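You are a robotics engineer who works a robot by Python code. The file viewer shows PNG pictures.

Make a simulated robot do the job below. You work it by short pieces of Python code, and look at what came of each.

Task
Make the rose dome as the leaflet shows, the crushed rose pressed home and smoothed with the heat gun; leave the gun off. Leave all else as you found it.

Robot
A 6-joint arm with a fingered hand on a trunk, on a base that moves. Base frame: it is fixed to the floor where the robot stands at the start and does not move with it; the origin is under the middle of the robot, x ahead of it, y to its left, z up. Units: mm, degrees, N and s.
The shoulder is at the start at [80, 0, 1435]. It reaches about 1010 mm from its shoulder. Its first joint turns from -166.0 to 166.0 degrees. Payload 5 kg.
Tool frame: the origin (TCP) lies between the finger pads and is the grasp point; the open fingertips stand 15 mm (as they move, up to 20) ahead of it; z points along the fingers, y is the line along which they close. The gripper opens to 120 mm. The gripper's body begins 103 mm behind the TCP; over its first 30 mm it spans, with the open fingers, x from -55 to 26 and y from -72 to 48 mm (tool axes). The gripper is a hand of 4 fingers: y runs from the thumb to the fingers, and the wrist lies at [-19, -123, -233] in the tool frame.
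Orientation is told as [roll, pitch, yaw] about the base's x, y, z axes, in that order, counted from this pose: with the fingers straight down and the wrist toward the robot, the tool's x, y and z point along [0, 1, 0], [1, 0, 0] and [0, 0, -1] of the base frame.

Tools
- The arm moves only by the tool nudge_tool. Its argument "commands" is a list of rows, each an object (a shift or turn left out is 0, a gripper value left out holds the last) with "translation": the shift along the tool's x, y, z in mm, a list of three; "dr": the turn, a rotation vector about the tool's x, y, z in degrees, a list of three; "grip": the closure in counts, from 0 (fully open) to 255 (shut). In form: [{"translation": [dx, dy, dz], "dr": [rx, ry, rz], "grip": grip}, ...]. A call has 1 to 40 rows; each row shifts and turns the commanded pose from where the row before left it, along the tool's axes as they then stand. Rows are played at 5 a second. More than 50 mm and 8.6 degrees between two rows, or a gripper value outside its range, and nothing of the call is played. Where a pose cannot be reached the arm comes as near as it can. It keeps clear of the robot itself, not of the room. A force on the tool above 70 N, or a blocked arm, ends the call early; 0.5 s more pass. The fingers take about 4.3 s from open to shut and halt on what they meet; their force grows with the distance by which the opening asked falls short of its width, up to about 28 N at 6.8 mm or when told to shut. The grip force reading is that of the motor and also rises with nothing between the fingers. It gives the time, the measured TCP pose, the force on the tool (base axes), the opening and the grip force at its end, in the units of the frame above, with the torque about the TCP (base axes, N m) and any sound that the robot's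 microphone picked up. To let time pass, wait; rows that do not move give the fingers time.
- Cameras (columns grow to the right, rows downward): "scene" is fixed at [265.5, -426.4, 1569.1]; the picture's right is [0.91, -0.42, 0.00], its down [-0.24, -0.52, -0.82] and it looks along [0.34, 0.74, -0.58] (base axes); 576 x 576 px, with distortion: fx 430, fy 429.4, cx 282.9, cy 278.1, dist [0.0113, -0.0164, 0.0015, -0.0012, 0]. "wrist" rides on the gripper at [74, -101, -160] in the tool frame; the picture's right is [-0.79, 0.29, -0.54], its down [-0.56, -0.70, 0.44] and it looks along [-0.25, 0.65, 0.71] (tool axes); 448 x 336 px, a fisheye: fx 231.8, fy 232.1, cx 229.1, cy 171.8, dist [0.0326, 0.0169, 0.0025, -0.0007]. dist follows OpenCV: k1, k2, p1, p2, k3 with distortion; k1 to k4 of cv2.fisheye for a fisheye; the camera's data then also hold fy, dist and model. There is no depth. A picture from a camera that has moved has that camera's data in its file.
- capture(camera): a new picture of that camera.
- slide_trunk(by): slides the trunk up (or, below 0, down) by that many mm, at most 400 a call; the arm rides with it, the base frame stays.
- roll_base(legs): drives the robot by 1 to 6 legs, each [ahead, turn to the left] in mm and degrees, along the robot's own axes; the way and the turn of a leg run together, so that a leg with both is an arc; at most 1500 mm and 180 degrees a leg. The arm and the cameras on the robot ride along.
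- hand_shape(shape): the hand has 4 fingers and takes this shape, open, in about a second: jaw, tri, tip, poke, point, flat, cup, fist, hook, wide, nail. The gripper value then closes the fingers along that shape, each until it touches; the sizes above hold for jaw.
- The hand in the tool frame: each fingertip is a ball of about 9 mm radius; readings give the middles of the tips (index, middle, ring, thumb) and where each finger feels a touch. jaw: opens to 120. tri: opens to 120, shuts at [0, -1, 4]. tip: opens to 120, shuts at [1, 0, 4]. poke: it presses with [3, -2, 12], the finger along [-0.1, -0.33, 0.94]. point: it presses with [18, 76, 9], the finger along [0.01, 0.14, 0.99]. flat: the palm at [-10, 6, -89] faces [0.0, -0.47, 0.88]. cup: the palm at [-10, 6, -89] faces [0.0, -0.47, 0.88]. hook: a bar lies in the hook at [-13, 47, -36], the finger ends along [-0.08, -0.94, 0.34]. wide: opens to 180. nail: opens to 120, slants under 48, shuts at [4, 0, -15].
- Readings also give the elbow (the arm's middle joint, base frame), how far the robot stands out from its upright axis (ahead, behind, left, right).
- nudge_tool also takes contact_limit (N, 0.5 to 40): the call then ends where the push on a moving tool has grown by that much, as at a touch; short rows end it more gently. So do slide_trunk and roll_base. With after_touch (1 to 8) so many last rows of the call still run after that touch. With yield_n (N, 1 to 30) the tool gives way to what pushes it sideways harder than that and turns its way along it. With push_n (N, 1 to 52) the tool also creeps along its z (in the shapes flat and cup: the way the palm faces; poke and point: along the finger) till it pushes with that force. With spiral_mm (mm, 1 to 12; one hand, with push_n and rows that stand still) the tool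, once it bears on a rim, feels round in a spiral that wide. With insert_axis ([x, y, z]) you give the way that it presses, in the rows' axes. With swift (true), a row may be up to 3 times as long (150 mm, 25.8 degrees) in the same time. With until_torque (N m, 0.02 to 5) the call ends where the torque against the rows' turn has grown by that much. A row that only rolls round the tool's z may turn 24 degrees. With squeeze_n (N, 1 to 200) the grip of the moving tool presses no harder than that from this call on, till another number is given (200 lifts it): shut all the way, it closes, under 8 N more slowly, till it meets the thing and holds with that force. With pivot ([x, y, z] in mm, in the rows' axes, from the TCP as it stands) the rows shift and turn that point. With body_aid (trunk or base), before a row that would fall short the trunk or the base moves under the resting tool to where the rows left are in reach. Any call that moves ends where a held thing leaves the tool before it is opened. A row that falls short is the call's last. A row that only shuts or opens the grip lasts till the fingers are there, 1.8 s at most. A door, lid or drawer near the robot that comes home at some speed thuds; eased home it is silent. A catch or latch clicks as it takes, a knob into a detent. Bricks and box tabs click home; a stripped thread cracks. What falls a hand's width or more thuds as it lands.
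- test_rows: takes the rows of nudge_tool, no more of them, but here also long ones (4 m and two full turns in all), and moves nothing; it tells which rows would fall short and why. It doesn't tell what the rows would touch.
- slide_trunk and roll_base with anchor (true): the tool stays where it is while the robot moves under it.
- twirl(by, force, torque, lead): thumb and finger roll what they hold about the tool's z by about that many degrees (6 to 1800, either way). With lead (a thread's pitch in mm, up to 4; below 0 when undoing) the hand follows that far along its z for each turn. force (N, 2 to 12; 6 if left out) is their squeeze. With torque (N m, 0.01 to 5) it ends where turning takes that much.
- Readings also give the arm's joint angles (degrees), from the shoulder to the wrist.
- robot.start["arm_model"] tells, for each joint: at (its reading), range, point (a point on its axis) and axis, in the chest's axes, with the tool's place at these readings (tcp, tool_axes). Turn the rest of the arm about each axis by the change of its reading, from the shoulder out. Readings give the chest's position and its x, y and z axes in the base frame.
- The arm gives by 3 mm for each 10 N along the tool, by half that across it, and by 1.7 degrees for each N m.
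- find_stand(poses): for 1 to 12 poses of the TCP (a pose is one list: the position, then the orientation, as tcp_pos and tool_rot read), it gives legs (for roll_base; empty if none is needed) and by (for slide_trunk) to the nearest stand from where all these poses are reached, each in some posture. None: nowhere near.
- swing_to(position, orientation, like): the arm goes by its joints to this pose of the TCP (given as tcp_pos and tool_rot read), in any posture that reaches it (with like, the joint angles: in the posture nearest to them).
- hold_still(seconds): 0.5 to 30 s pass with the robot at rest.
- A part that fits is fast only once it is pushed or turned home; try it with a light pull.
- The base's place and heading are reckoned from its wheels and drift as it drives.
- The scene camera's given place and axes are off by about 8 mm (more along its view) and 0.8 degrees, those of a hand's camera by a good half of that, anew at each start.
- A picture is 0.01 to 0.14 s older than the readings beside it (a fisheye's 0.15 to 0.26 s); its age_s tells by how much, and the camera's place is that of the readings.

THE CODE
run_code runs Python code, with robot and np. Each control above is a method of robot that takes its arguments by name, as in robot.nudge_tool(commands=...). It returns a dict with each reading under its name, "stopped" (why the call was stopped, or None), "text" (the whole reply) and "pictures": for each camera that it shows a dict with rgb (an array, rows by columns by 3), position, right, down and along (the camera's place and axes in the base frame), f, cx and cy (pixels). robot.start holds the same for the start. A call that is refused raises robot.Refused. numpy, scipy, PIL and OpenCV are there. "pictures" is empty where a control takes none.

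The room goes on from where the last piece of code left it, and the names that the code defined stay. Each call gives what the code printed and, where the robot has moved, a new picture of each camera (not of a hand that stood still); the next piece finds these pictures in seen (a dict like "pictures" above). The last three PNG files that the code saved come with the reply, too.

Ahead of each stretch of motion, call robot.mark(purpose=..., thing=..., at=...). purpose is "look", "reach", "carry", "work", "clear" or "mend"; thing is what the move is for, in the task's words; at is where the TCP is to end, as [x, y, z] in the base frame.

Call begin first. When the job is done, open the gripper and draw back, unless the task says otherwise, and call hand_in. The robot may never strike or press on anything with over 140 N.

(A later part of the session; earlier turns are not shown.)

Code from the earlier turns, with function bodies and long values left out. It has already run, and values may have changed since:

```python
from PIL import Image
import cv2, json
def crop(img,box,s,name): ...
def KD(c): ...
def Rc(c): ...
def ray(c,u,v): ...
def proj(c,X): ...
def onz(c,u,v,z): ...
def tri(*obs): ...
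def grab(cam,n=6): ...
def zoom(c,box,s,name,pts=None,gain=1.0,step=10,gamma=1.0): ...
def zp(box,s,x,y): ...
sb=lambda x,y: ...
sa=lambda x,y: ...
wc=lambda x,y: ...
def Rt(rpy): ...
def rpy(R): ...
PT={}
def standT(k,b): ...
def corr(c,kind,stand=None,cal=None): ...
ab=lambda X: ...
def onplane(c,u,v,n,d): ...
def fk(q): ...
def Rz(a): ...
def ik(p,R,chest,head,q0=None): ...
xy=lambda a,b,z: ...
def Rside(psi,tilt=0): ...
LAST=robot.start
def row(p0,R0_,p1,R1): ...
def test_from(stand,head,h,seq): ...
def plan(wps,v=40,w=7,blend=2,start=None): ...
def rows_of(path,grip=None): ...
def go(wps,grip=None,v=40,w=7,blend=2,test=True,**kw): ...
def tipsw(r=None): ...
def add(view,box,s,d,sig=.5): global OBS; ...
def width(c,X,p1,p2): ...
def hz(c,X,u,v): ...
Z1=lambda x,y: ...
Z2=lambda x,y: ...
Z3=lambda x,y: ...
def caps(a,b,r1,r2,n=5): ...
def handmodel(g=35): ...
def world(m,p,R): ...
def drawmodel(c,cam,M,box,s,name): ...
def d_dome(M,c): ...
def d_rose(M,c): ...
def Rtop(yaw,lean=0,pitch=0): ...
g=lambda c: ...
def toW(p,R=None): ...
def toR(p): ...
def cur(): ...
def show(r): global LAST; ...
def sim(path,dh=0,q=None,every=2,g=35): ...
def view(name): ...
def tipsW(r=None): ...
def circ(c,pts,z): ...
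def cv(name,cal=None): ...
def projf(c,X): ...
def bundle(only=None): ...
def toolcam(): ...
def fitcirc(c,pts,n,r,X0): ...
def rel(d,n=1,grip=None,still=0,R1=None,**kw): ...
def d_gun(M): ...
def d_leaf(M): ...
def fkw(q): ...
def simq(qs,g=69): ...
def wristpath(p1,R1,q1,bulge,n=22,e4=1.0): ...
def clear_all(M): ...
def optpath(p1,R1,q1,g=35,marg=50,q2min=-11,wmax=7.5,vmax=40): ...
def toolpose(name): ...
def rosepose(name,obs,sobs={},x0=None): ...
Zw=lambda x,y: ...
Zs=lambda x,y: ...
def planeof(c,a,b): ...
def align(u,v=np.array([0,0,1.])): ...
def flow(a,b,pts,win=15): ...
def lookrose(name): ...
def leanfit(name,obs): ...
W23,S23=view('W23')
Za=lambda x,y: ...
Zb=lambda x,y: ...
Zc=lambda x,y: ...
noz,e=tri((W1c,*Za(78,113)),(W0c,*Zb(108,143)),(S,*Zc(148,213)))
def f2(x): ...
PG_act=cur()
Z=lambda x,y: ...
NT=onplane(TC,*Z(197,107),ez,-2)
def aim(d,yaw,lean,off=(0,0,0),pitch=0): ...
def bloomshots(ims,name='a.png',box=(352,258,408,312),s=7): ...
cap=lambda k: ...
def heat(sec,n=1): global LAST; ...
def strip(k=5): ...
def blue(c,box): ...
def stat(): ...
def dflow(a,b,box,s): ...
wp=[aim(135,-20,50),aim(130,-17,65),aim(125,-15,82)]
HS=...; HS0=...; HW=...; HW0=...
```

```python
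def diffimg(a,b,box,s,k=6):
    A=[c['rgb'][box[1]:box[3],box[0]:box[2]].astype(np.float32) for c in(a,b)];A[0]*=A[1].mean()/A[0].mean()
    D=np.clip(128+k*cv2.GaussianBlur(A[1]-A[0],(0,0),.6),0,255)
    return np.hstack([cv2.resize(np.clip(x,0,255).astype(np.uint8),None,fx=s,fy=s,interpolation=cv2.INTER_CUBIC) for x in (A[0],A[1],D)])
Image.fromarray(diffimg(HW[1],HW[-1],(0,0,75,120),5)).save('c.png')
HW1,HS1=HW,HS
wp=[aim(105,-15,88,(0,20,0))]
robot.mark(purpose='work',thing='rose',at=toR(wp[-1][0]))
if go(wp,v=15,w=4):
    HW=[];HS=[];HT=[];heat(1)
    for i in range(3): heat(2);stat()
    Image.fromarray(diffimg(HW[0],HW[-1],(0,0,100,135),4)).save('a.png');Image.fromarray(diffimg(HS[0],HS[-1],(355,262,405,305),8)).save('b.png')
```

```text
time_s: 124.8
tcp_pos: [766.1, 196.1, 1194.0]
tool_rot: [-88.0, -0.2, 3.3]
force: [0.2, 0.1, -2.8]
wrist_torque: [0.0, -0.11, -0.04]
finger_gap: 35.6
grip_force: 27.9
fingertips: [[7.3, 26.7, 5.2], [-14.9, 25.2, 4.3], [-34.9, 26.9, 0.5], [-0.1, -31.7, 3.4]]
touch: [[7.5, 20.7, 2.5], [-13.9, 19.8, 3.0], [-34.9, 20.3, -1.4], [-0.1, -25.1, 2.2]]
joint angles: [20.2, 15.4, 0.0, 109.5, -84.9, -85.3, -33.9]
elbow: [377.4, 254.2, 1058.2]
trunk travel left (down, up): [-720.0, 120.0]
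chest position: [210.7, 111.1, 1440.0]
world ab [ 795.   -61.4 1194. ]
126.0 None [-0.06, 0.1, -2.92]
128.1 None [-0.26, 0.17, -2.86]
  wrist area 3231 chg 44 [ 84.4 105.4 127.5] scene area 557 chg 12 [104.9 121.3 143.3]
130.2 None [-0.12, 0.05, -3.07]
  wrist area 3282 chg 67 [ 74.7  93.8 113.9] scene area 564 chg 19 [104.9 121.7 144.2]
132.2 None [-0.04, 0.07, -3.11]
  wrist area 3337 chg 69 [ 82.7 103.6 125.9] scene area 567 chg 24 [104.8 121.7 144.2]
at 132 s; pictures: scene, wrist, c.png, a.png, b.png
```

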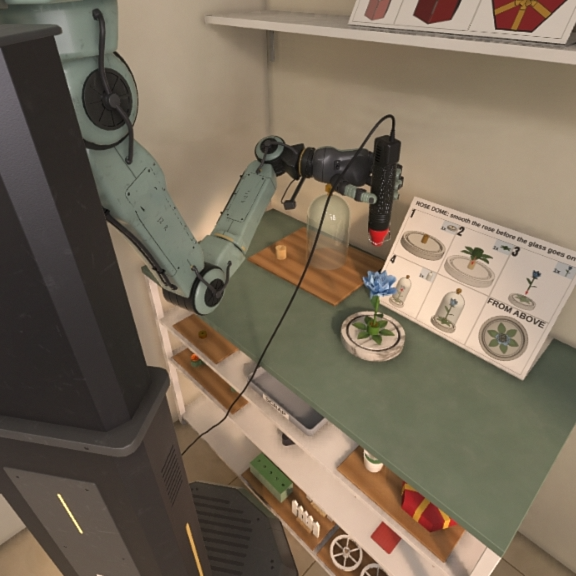

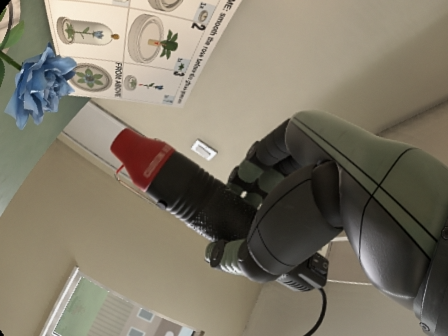

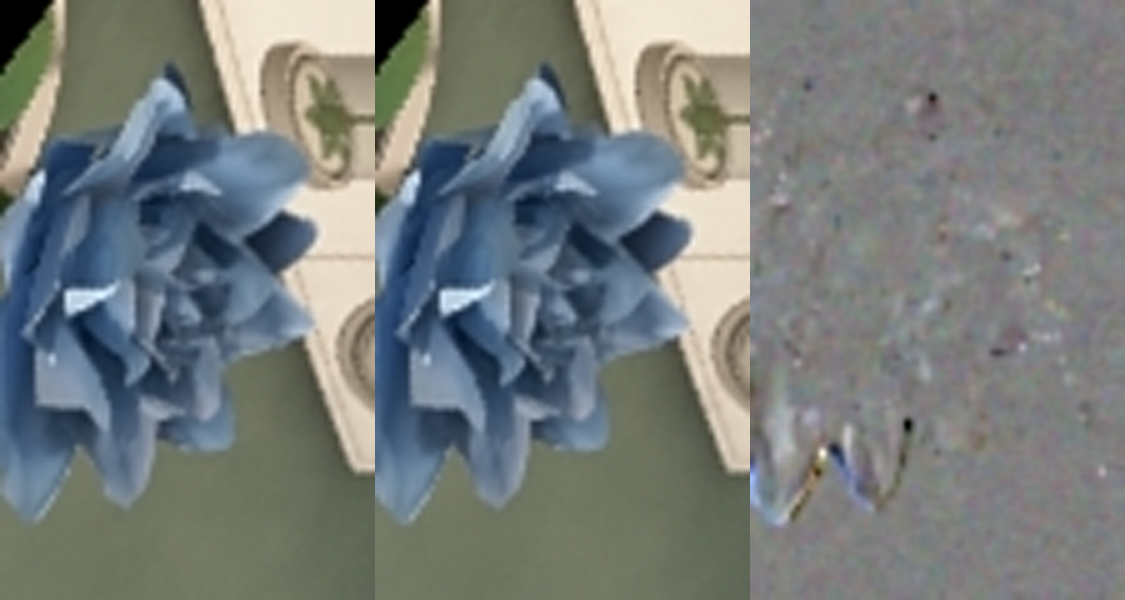

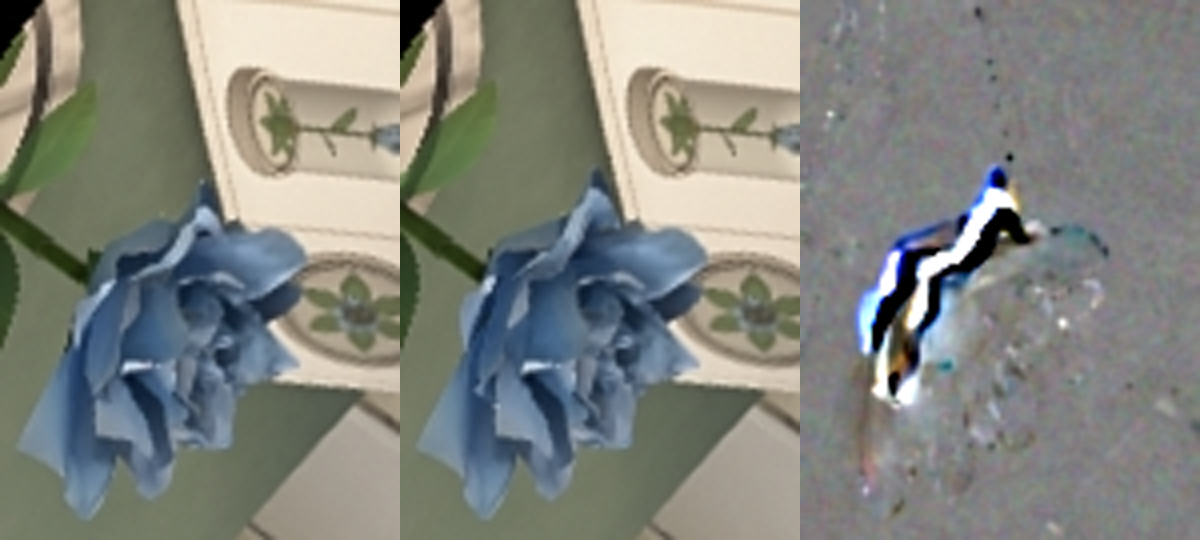

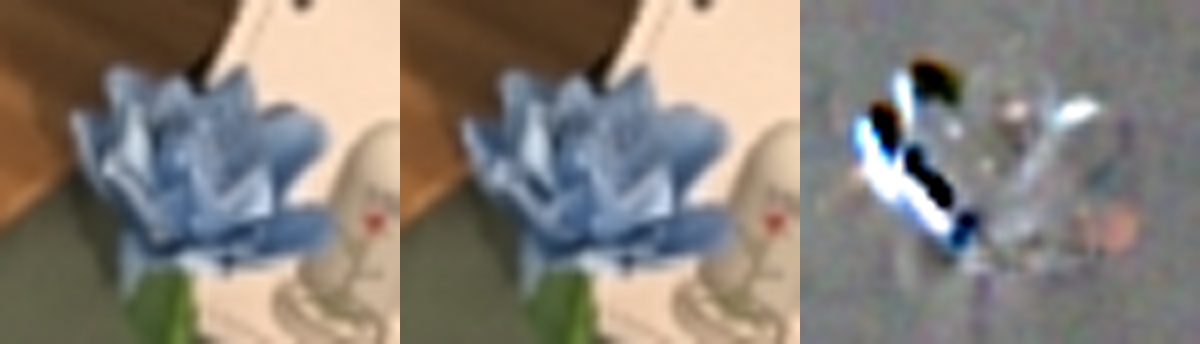

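```python
def motion(a,b,box=(0,0,120,160)):
    A=[cv2.GaussianBlur(c['rgb'][box[1]:box[3],box[0]:box[2]].astype(np.float32).mean(2),(0,0),.7) for c in(a,b)]
    m=cv2.dilate(blue(b,box)[0].astype(np.uint8),np.ones((5,5)))>0
    k=np.polyfit(A[0][m],A[1][m],1);return int((np.abs(A[1]-np.polyval(k,A[0]))[m]>6).sum())
print([motion(HW[i],HW[i+1]) for i in range(len(HW)-1)],[motion(HW0[i],HW0[i+1]) for i in range(len(HW0)-1)])
for i in range(6):
    heat(2);stat();m=motion(HW[-2],HW[-1]);print('  motion',m)
    if m<25:break
Image.fromarray(np.vstack([diffimg(HW[3],HW[-1],(0,20,100,135),4),diffimg(HW[-2],HW[-1],(0,20,100,135),4)])).save('a.png');Image.fromarray(diffimg(HS[3],HS[-1],(355,262,405,305),8)).save('b.png')
```

```text
[666, 585, 649] [98, 512, 527, 618, 468, 527]
134.2 None [-0.19, 0.18, -3.15]
  wrist area 3390 chg 65 [ 82.4 103.5 125.8] scene area 564 chg 33 [103.8 120.8 143.3]
  motion 600
136.2 None [-0.28, 0.08, -3.1]
  wrist area 3408 chg 36 [ 83.6 104.8 127.2] scene area 564 chg 35 [103.5 120.4 142.9]
  motion 205
138.2 None [-0.03, 0.25, -3.05]
  wrist area 3400 chg 16 [ 79.7 100.  121.5] scene area 566 chg 35 [103.9 120.7 143. ]
  motion 9
at 138 s; pictures: scene, wrist, a.png, b.png
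```

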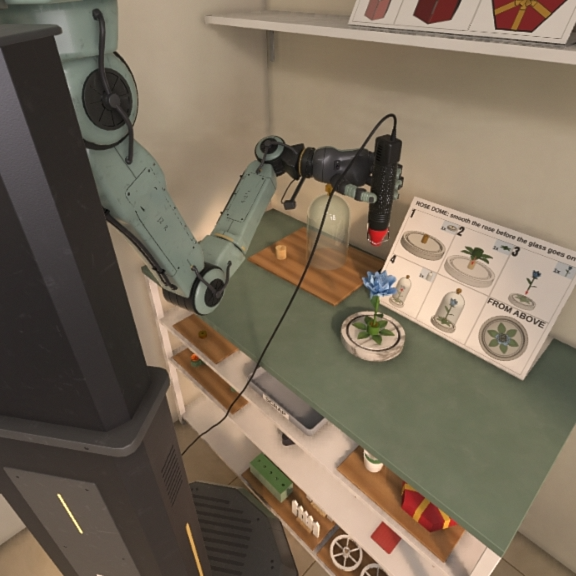

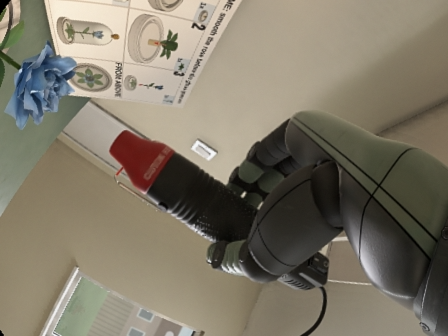

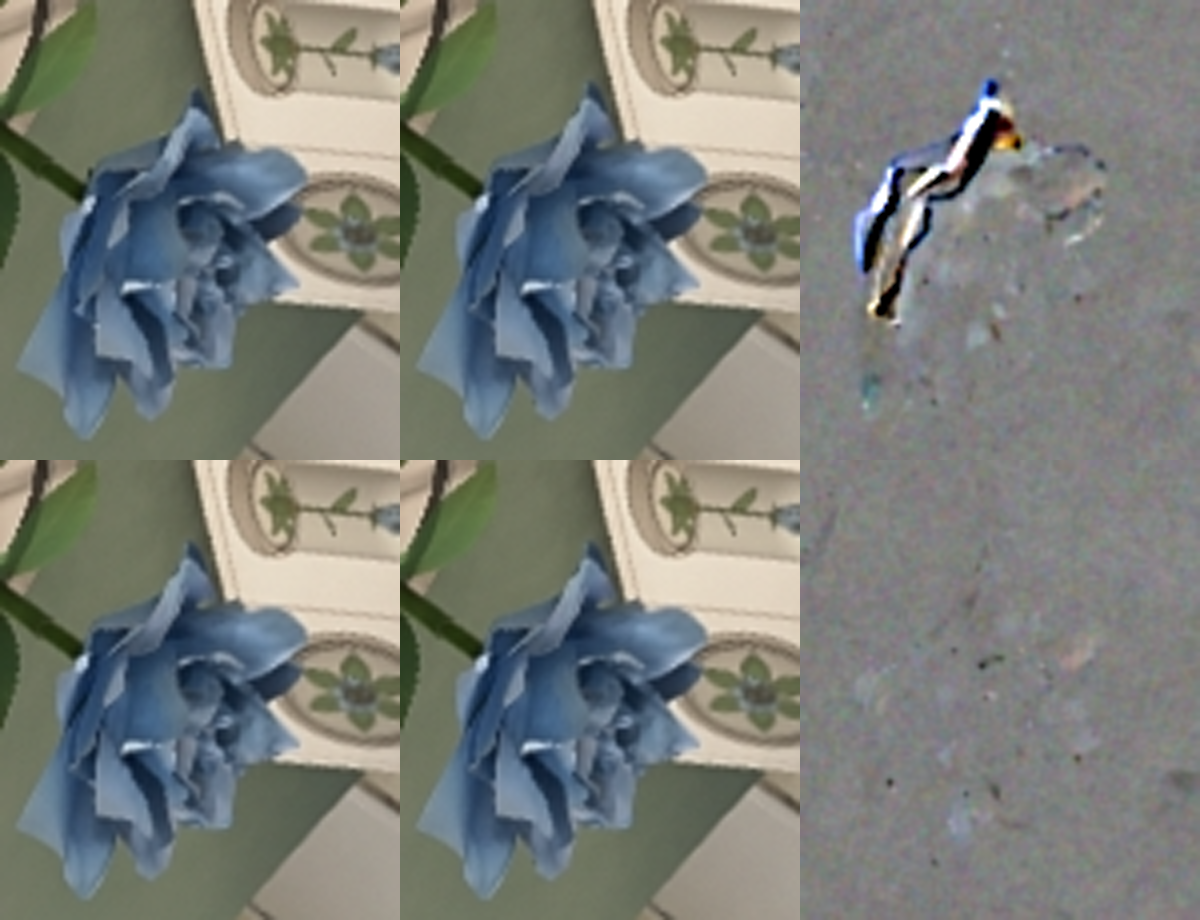

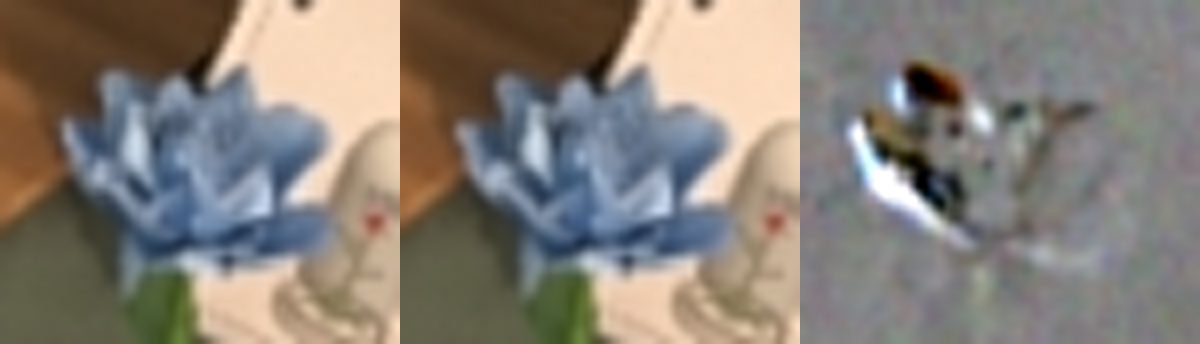

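```python
SB=(355,262,400,305)
def dwell(az,d=105,r=22,lean=86,nmin=2,nmax=8):
    global HW,HS,HT
    w=aim(d,-15,lean,(r*np.cos(np.radians(az)),r*np.sin(np.radians(az)),0))
    robot.mark(purpose='work',thing='rose',at=toR(w[0]))
    if not go([w],v=12,w=4):return
    HW=[];HS=[];HT=[];heat(.5)
    for i in range(nmax):
        heat(2);m=motion(HW[-2],HW[-1]);ms=motion(HS[-2],HS[-1],SB);print('  motion',m,ms,blue(HS[-1],SB)[1])
        if m<30 and ms<8 and i+1>=nmin:break
    Image.fromarray(np.vstack([diffimg(HW[0],HW[-1],(0,20,100,135),4),diffimg(HW[-2],HW[-1],(0,20,100,135),4)])).save('a.png');Image.fromarray(np.vstack([diffimg(HS[0],HS[-1],(355,262,405,305),8),diffimg(HS[-2],HS[-1],(355,262,405,305),8)])).save('b.png')
print([motion(HS[i],HS[i+1],SB) for i in range(len(HS)-1)])
dwell(10)
```

```text
[147, 120, 124, 149, 27, 49]
time_s: 139.4
tcp_pos: [789.4, 176.7, 1194.9]
tool_rot: [-86.1, 0.0, 3.2]
force: [0.4, 0.5, -2.9]
wrist_torque: [-0.01, -0.1, 0.0]
finger_gap: 36.1
grip_force: 27.5
fingertips: [[8.0, 27.3, 5.8], [-14.0, 27.4, 4.7], [-36.1, 26.7, -0.4], [-0.3, -31.0, 3.2]]
touch: [[7.8, 21.1, 2.8], [-14.5, 19.6, 3.5], [-35.3, 20.4, -1.1], [-1.0, -24.8, 1.6]]
joint angles: [24.0, 17.4, 0.0, 108.4, -81.3, -83.4, -34.2]
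elbow: [395.9, 250.3, 1066.4]
trunk travel left (down, up): [-720.0, 120.0]
chest position: [210.8, 111.2, 1440.0]
world ab [ 811.1  -87.1 1194.9]
140.1 None [-0.28, 0.19, -3.41]
142.7 None [-0.4, -0.03, -3.18]
  motion 456 46 [103.1 120.4 143.1]
144.7 None [-0.19, -0.02, -3.02]
  motion 482 63 [103.3 120.3 142.8]
146.7 None [-0.29, 0.15, -2.95]
  motion 369 26 [103.5 120.9 143.4]
148.7 None [0.1, 0.09, -3.06]
  motion 1 0 [103.7 121.  143.6]
at 149 s; pictures: scene, wrist, a.png, b.png
```

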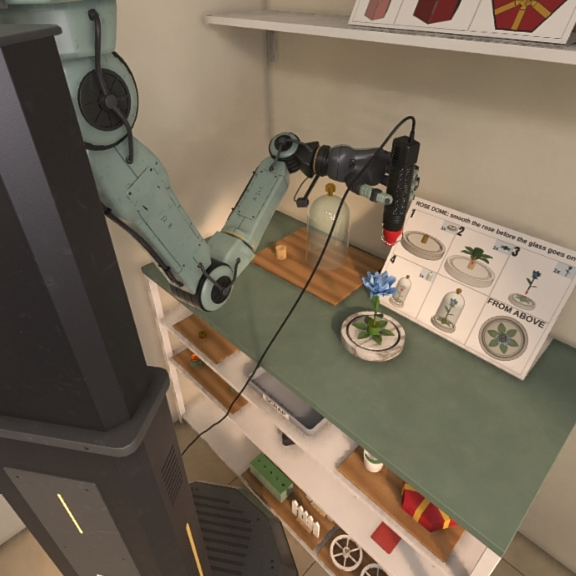

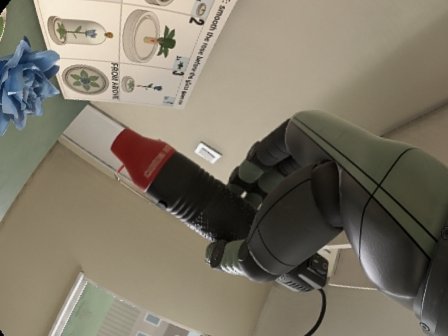

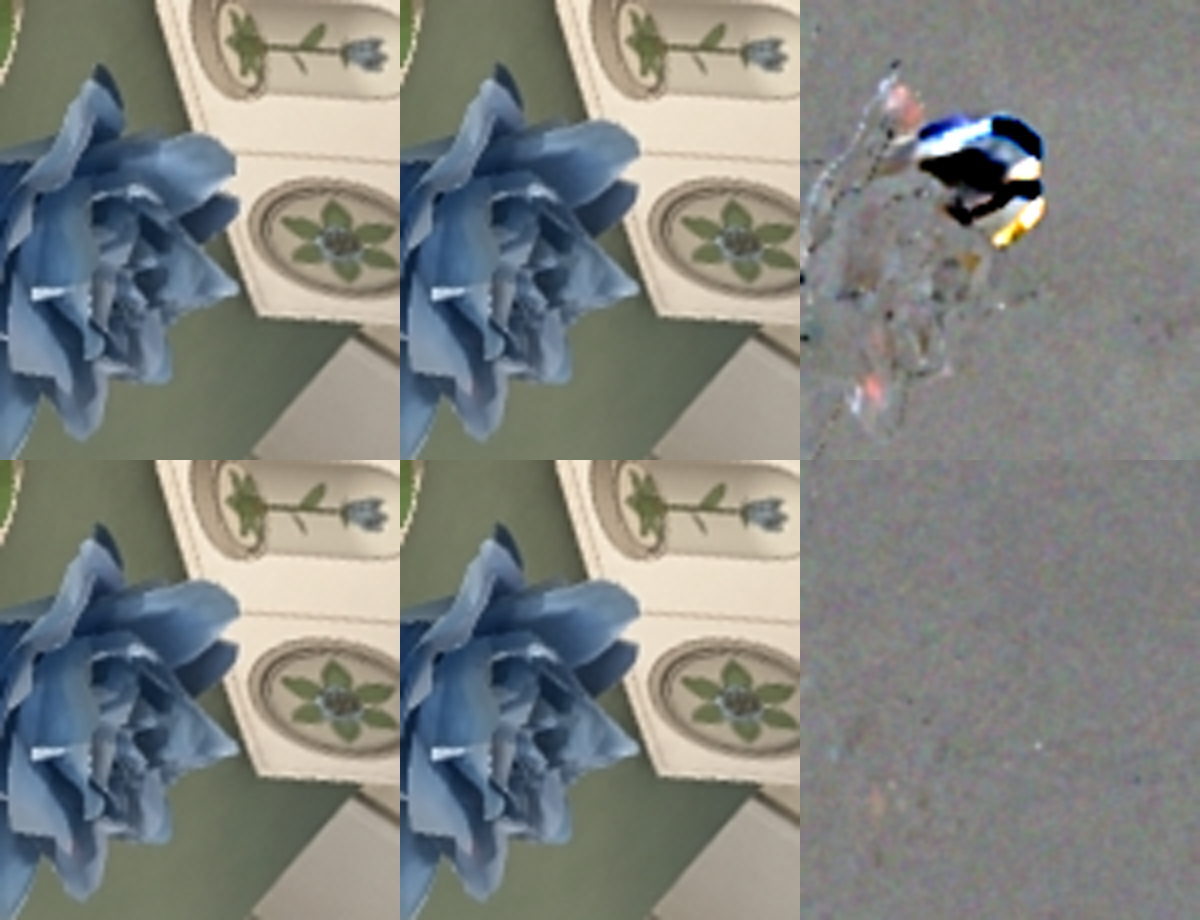

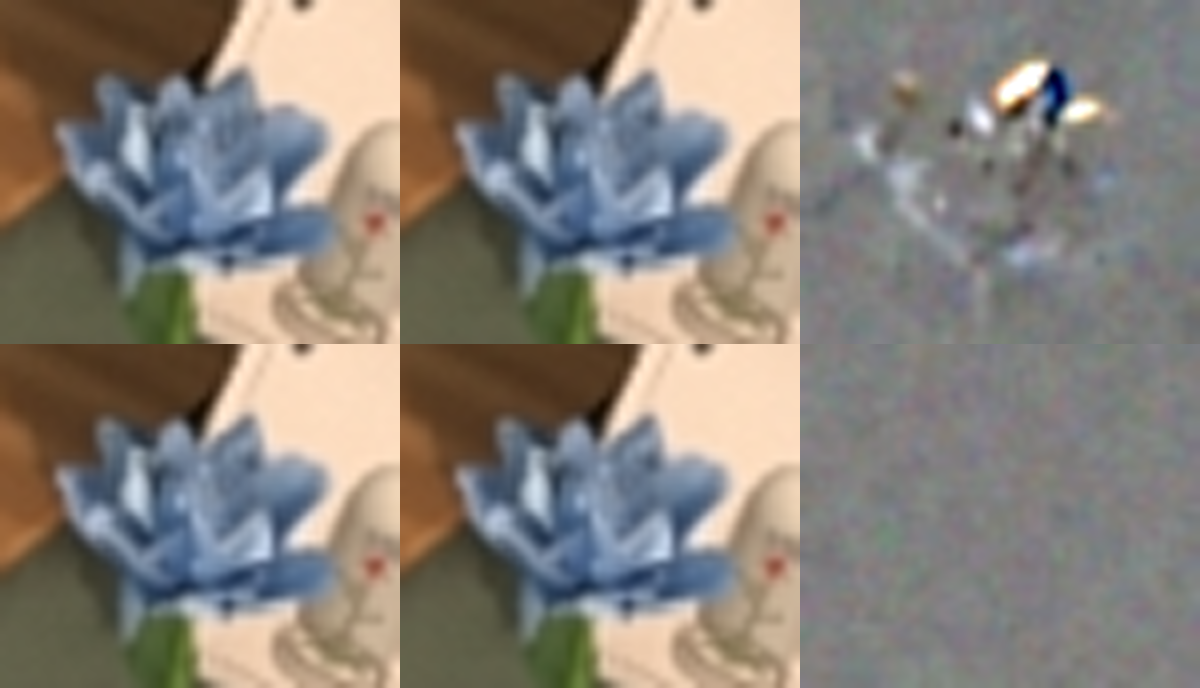

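```python
dwell(-60)
```

```text
time_s: 149.6
tcp_pos: [791.0, 152.5, 1195.1]
tool_rot: [-86.1, 0.0, 3.2]
force: [0.6, 0.2, -3.1]
wrist_torque: [0.0, -0.1, 0.01]
finger_gap: 35.7
grip_force: 27.7
fingertips: [[8.0, 27.3, 5.8], [-13.6, 25.5, 4.8], [-35.2, 26.0, 0.4], [1.1, -30.7, 3.3]]
touch: [[9.0, 20.9, 2.9], [-14.0, 19.9, 3.6], [-34.6, 20.0, -1.3], [0.3, -24.6, 1.6]]
joint angles: [26.7, 16.1, 0.0, 110.2, -79.6, -81.3, -35.1]
elbow: [392.1, 243.9, 1058.4]
trunk travel left (down, up): [-720.0, 120.0]
chest position: [210.7, 111.3, 1440.0]
world ab [ 805.  -110.6 1195.1]
150.2 None [-0.59, -0.1, -3.25]
152.3 None [-0.1, 0.26, -3.23]
  motion 105 0 [103.7 121.2 143.7]
154.3 None [-0.32, 0.02, -3.03]
  motion 25 0 [103.6 120.9 143.4]
at 154 s; pictures: scene, wrist, a.png, b.png
```

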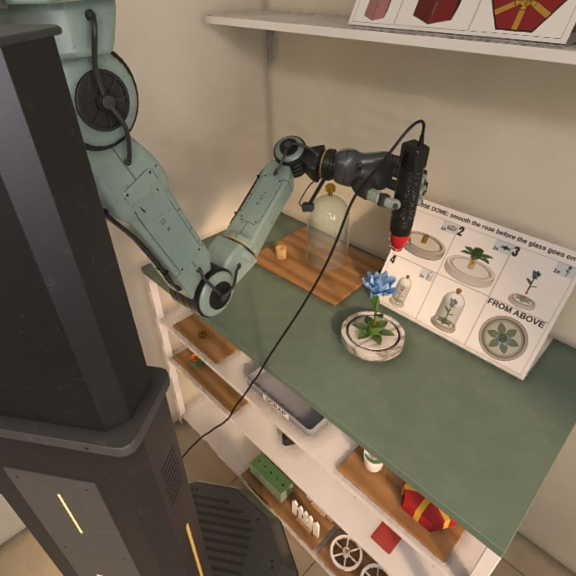

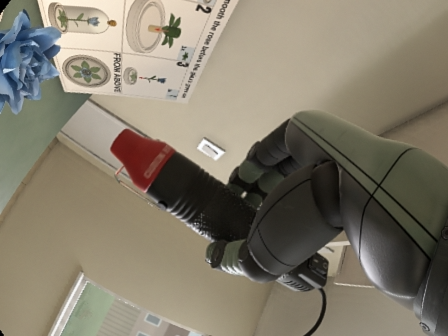

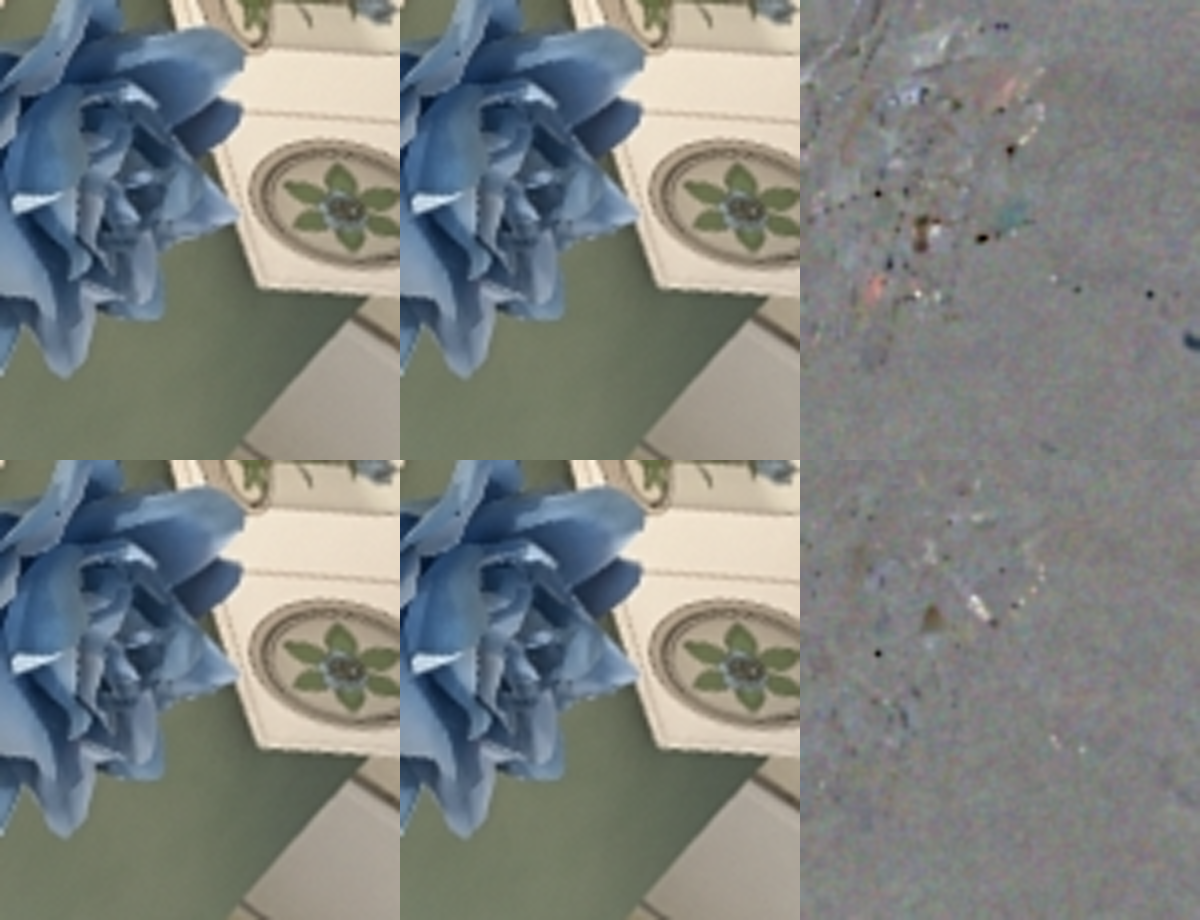

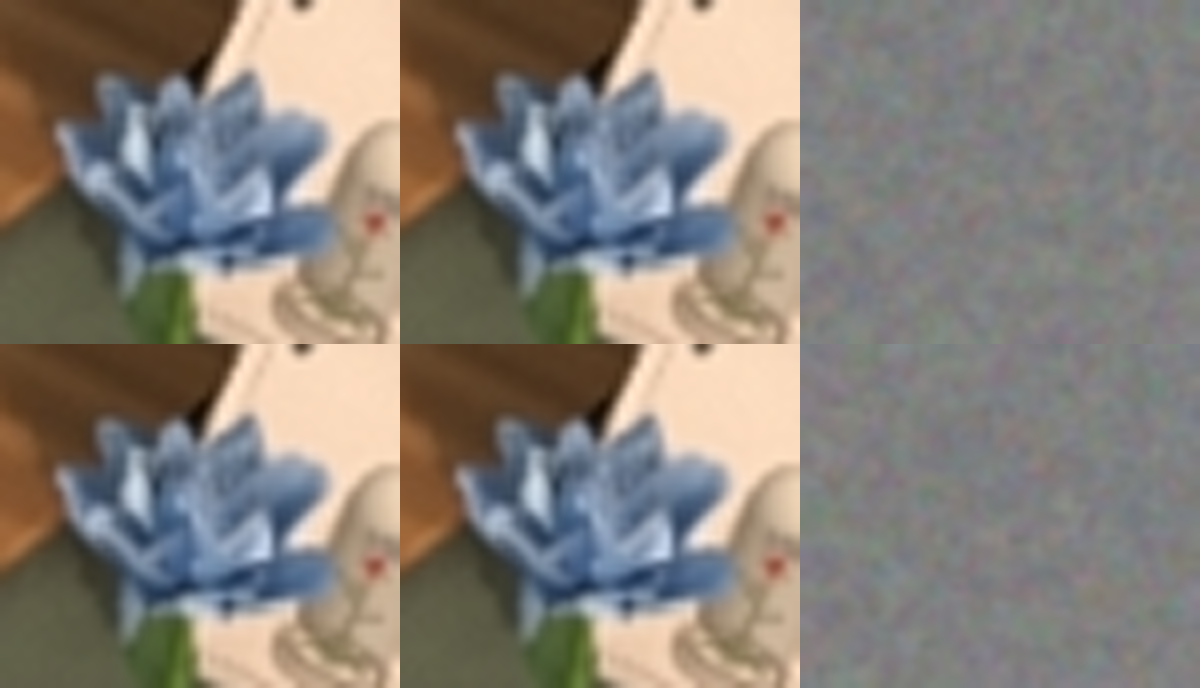

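```python
Sb=HS[-1];dwell(-145,r=20,nmin=3)
Image.fromarray(np.vstack([diffimg(S23,HS[-1],(355,262,405,305),8,3),diffimg(Sb,HS[-1],(355,262,405,305),8)])).save('c.png')
```

```text
time_s: 155.7
tcp_pos: [758.2, 152.4, 1194.3]
tool_rot: [-86.1, -0.1, 3.3]
force: [-0.3, 0.5, -3.1]
wrist_torque: [0.02, -0.08, -0.01]
finger_gap: 35.8
grip_force: 27.9
fingertips: [[8.0, 27.3, 5.8], [-14.0, 24.8, 3.7], [-35.4, 26.8, 0.3], [0.1, -31.6, 3.9]]
touch: [[7.6, 20.7, 2.2], [-12.5, 20.2, 2.6], [-34.5, 20.1, -1.2], [-0.1, -25.1, 1.7]]
joint angles: [24.8, 12.5, 0.0, 115.4, -80.5, -83.1, -36.5]
elbow: [366.3, 236.2, 1050.5]
trunk travel left (down, up): [-720.0, 120.0]
chest position: [210.6, 111.2, 1440.0]
world ab [ 773.8 -100.4 1194.3]
156.2 None [-0.21, -0.01, -3.14]
158.2 None [-0.12, 0.05, -3.0]
  motion 127 0 [103.7 121.  143.5]
160.2 None [-0.14, 0.22, -3.14]
  motion 6 0 [103.6 121.  143.6]
162.2 None [-0.2, 0.08, -3.08]
  motion 4 0 [103.7 121.1 143.7]
at 162 s; pictures: scene, wrist, a.png, b.png, c.png
```

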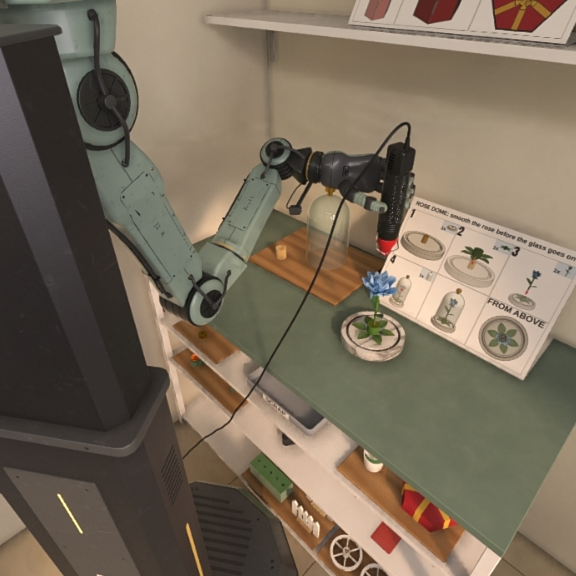

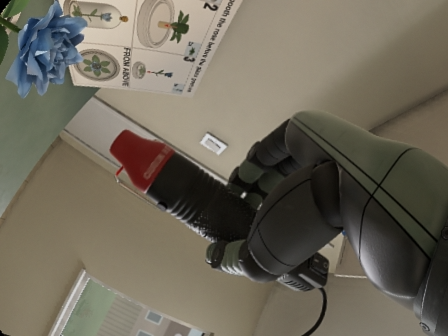

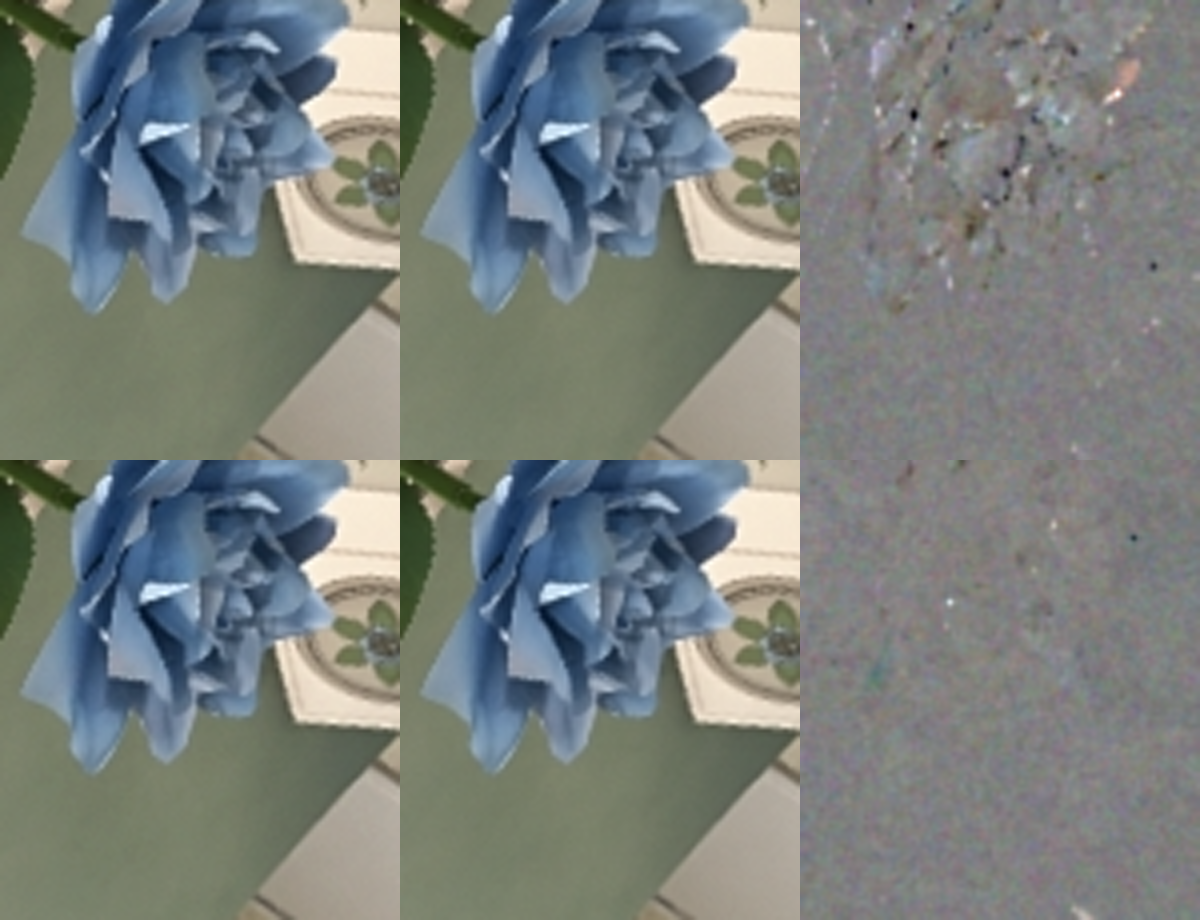

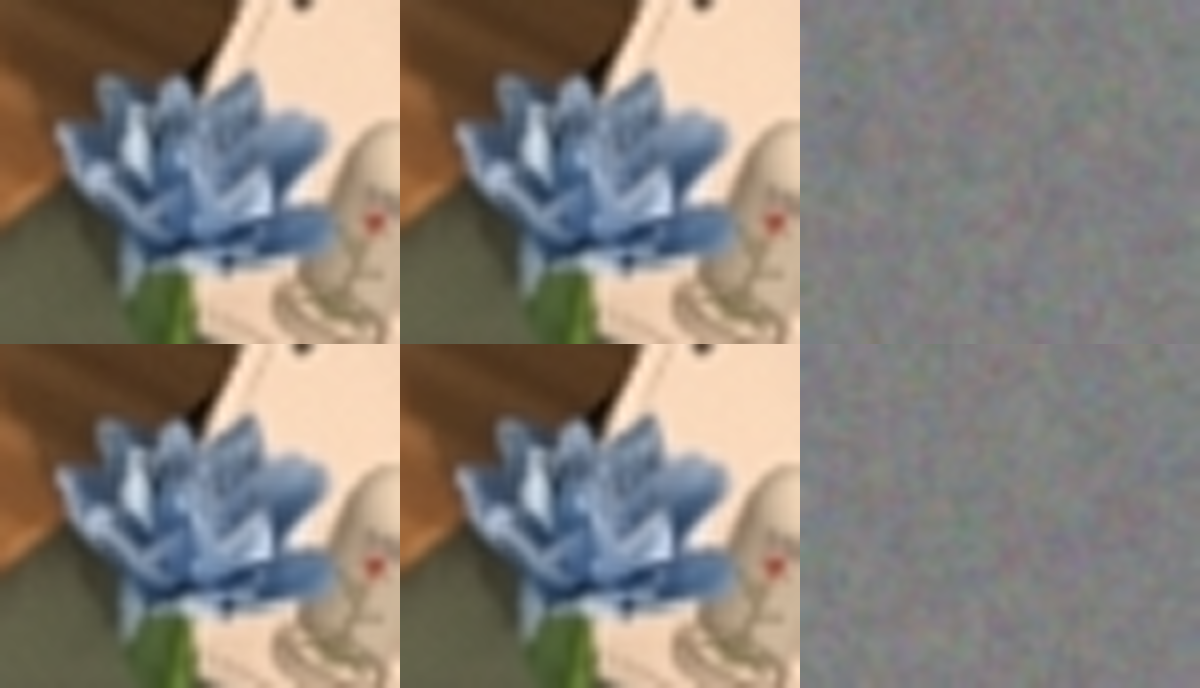

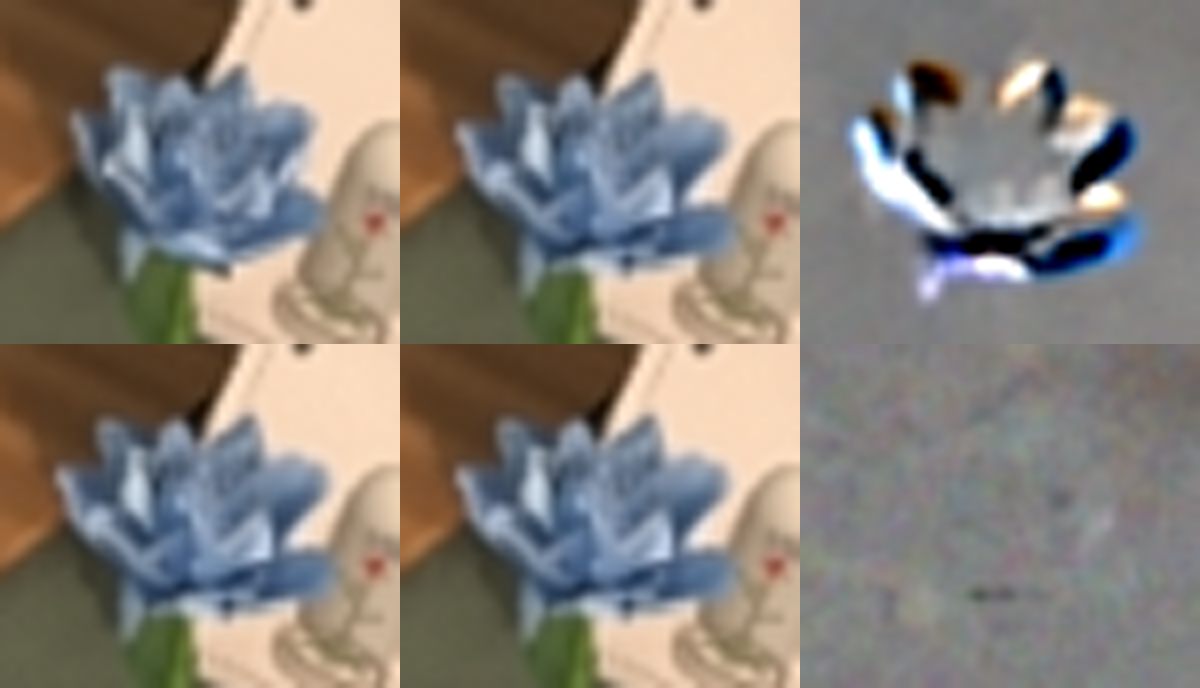

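```python
fr=HS0+HS1+[Sb,HS[-1]];tt=[101.9,104.3,106.3,108.3,110.3,112.3,114.3,117.1,119.2,121.2,123.2,154,162]
regs={'az75':(366,268,376,277),'az130':(360,275,372,290),'az10':(378,268,389,276),'az-35':(388,275,398,285),'az-80':(386,288,399,297),'front':(375,290,384,298),'A':(368,295,374,301)}
def nrm(c):
    a=c['rgb'].astype(float);return a/a[262:272,392:402].mean()
for k,(x0,y0,x1,y1) in regs.items():
    A=[nrm(c)[y0:y1,x0:x1].ravel() for c in fr];d=A[-1]-A[0];print(k,[round(float((a-A[0])@d/(d@d)),2) for a in A])
Image.fromarray(np.vstack([diffimg(HW1[1],HW1[2],(0,10,75,110),5),diffimg(HW1[2],HW1[3],(0,10,75,110),5)])).save('a.png')
Image.fromarray(np.hstack([diffimg(HW0[i],HW0[i+1],(0,0,65,105),3)[:,390:] for i in range(6)])).save('b.png')
zoom(grab('wrist',4),(0,0,110,110),9,'c.png')
```

```text
az75 [0.0, 0.06, 0.05, 0.05, 0.05, 0.06, 0.05, 0.51, 0.51, 0.52, 0.51, 0.97, 1.0]
az130 [0.0, 0.01, 0.01, 0.01, 0.01, 0.01, 0.01, 0.06, 0.06, 0.07, 0.07, 0.98, 1.0]
az10 [0.0, -0.0, 0.02, 0.03, 0.04, 0.06, 0.03, 0.05, 0.05, 0.04, 0.04, 0.96, 1.0]
az-35 [0.0, -0.0, 0.05, 0.12, 0.29, 0.47, 0.64, 0.8, 0.84, 0.88, 0.88, 1.01, 1.0]
az-80 [0.0, -0.0, 0.09, 0.21, 0.42, 0.51, 0.71, 0.91, 0.97, 1.0, 1.0, 1.02, 1.0]
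front [0.0, 0.0, 0.03, 0.13, 0.29, 0.48, 0.7, 0.89, 0.92, 0.96, 1.0, 0.98, 1.0]
A [0.0, -0.02, 0.07, 0.25, 0.44, 0.57, 0.69, 0.85, 0.92, 0.93, 0.96, 0.92, 1.0]
at 162 s; pictures: a.png, b.png, c.png
```

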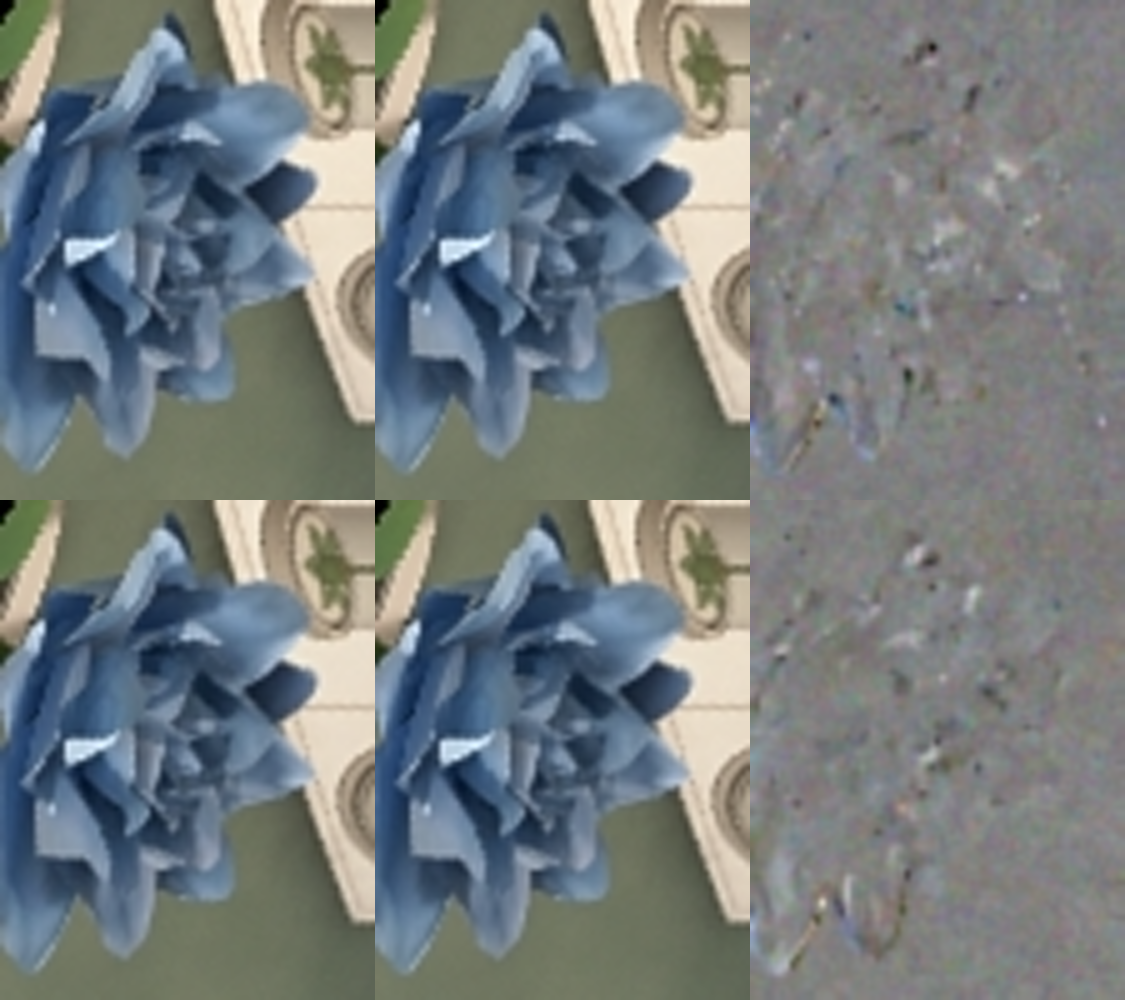

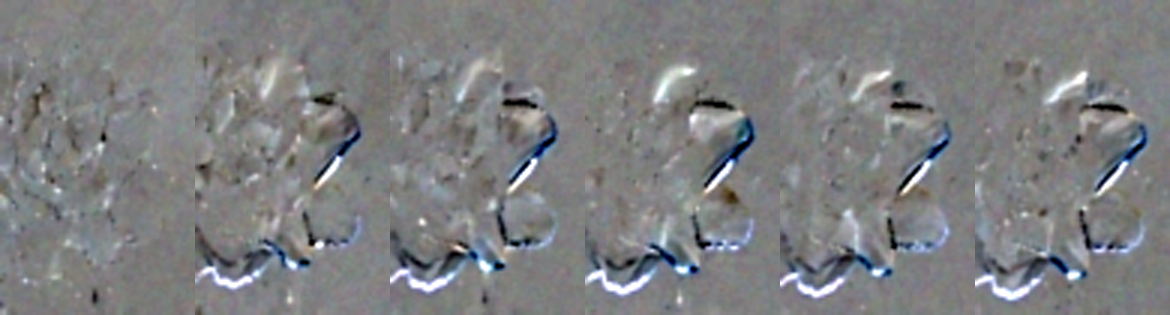

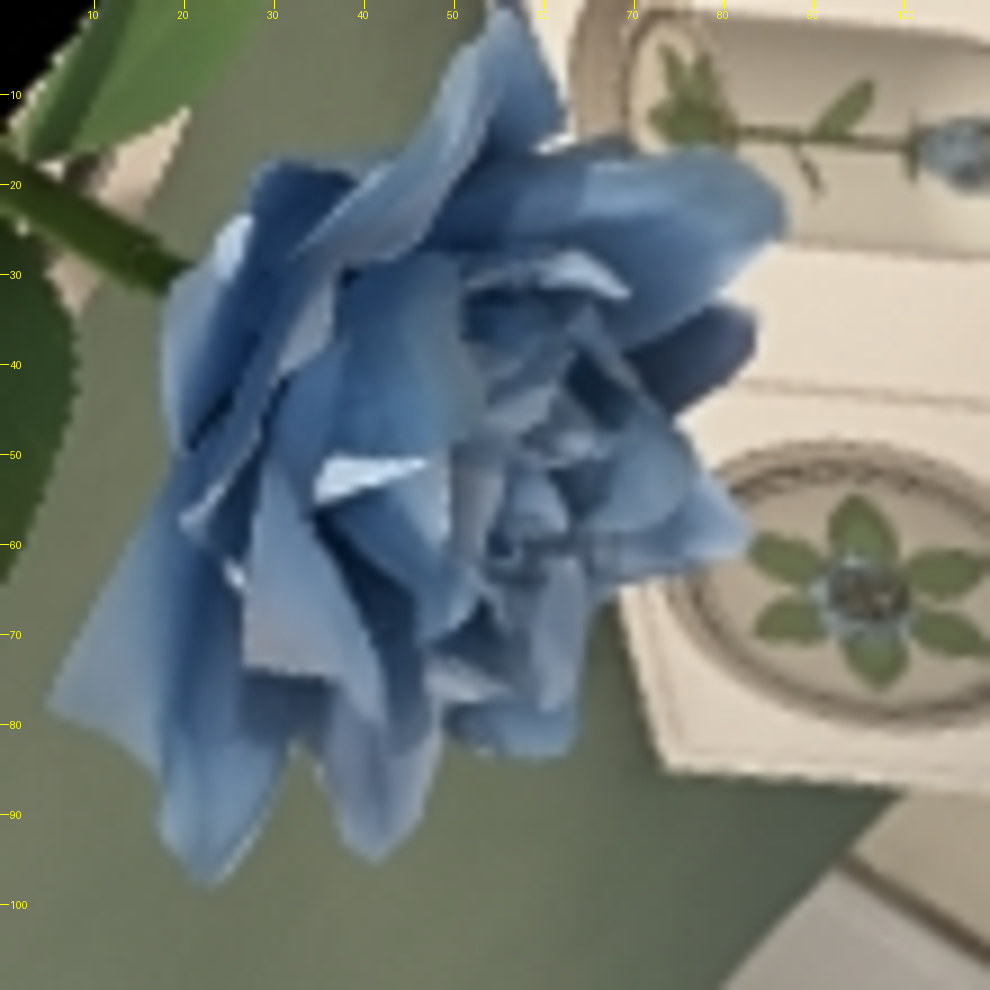

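```python
Rb=Rtop(6.5,0,0);pb=noz-Rb@NT;pb[2]=PG_act[0][2];print(ab(pb))
wp=[(xy(735,70,1130),Rtop(-8,55,-3)),(xy(715,310,985),Rtop(2,15,-4)),(pb+[0,0,65],Rb),(pb+[0,0,12],Rb)]
sim(plan(wp,v=32),every=3)
robot.mark(purpose='carry',thing='heat gun',at=toR(pb))
if go(wp,v=32):
    p,R=cur();d=ab(pb-p)
    rel((d[0],d[1],d[2]-3),n=6,contact_limit=4)
    W28,S28=view('W28');zoom(W28,(70,110,340,330),4,'a.png',proj(cv('W28'),[noz,PT['swI'],PT['swO']]),gamma=.6)
```

```text
[727.4 462.8 822.8]
[ 774. -100. 1194.] [ 25.  12. 116. -80. -83. -37.] 0.0 el [ 429.  101. 1051.] wr [ 716.  155. 1230.] rose 170 dome 272 table hand 304 arm 212
[ 758.  -30. 1168.] [ 16.  12. 121. -76. -94. -32.] 0.0 el [ 421.  118. 1050.] wr [ 682.  208. 1252.] rose 148 dome 261 table hand 314 arm 215
[ 739.   56. 1134.] [   7.   11.  126.  -70. -103.  -22.] 0.0 el [ 410.  135. 1048.] wr [ 639.  259. 1270.] rose 155 dome 234 table hand 314 arm 219
[ 729.  138. 1089.] [  -0.   10.  126.  -61. -108.   -9.] 0.0 el [ 398.  143. 1047.] wr [ 612.  296. 1265.] rose 182 dome 192 table hand 270 arm 224
[ 723.  219. 1040.] [  -5.    9.  124.  -49. -107.    6.] 0.0 el [ 382.  143. 1044.] wr [ 593.  323. 1245.] rose 224 dome 171 table hand 222 arm 230
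[717. 299. 991.] [  -9.    6.  120.  -38. -100.   22.] 0.0 el [ 366.  137. 1040.] wr [ 578.  344. 1211.] rose 293 dome 170 table hand 173 arm 237
[721. 379. 941.] [-12.   9. 110. -31. -92.  32.] 0.0 el [ 373.  151. 1043.] wr [ 589.  384. 1170.] rose 372 dome 172 table hand 124 arm 235
[726. 450. 887.] [-13.  11.  97. -25. -80.  40.] 0.0 el [ 385.  167. 1049.] wr [ 606.  419. 1120.] rose 382 dome 199 table hand 71 arm 227
[727. 463. 835.] [-14.  12.  88. -25. -72.  45.] 0.0 el [ 385.  170. 1050.] wr [ 607.  430. 1068.] rose 383 dome 207 table hand 19 arm 207
time_s: 167.4
tcp_pos: [532.9, 672.1, 838.1]
tool_rot: [0.2, 0.2, 25.2]
force: [0.5, -0.5, -2.8]
wrist_torque: [-0.01, 0.01, -0.03]
finger_gap: 36.0
grip_force: 27.9
fingertips: [[8.0, 27.3, 5.8], [-14.0, 24.8, 3.7], [-35.4, 26.8, 0.3], [0.3, -32.3, 2.7]]
touch: [[8.5, 21.1, 3.4], [-14.9, 19.9, 3.0], [-34.8, 20.2, -1.0], [0.0, -25.1, 2.0]]
joint angles: [-14.2, 11.5, 0.0, 88.6, -25.0, -72.9, 44.4]
elbow: [304.3, 283.5, 1046.7]
trunk travel left (down, up): [-720.0, 120.0]
chest position: [210.4, 111.5, 1440.0]
world ab [722.7 463.7 838.1]
time_s: 169.3
tcp_pos: [537.0, 672.7, 822.4]
tool_rot: [0.3, 0.2, 25.0]
force: [0.0, -1.1, -2.0]
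wrist_torque: [0.02, 0.03, -0.08]
finger_gap: 36.3
grip_force: 27.8
fingertips: [[8.0, 27.3, 5.8], [-14.0, 24.8, 3.7], [-35.5, 26.0, 0.2], [0.3, -32.3, 2.7]]
touch: [[7.9, 20.8, 2.9], [-14.2, 19.8, 2.9], [-35.0, 20.7, -0.6], [-0.6, -25.5, 2.0]]
joint angles: [-13.7, 11.8, 0.0, 85.6, -25.3, -70.3, 45.3]
elbow: [303.9, 285.2, 1049.5]
trunk travel left (down, up): [-720.0, 120.0]
chest position: [210.2, 111.2, 1440.0]
stopped in row 6: the force on the tool changed by as much as was asked; the commanded pose now lies on the row's line, as far along as the tool got
world ab [726.8 463.  822.4]
at 169 s; pictures: scene, wrist, a.png
```

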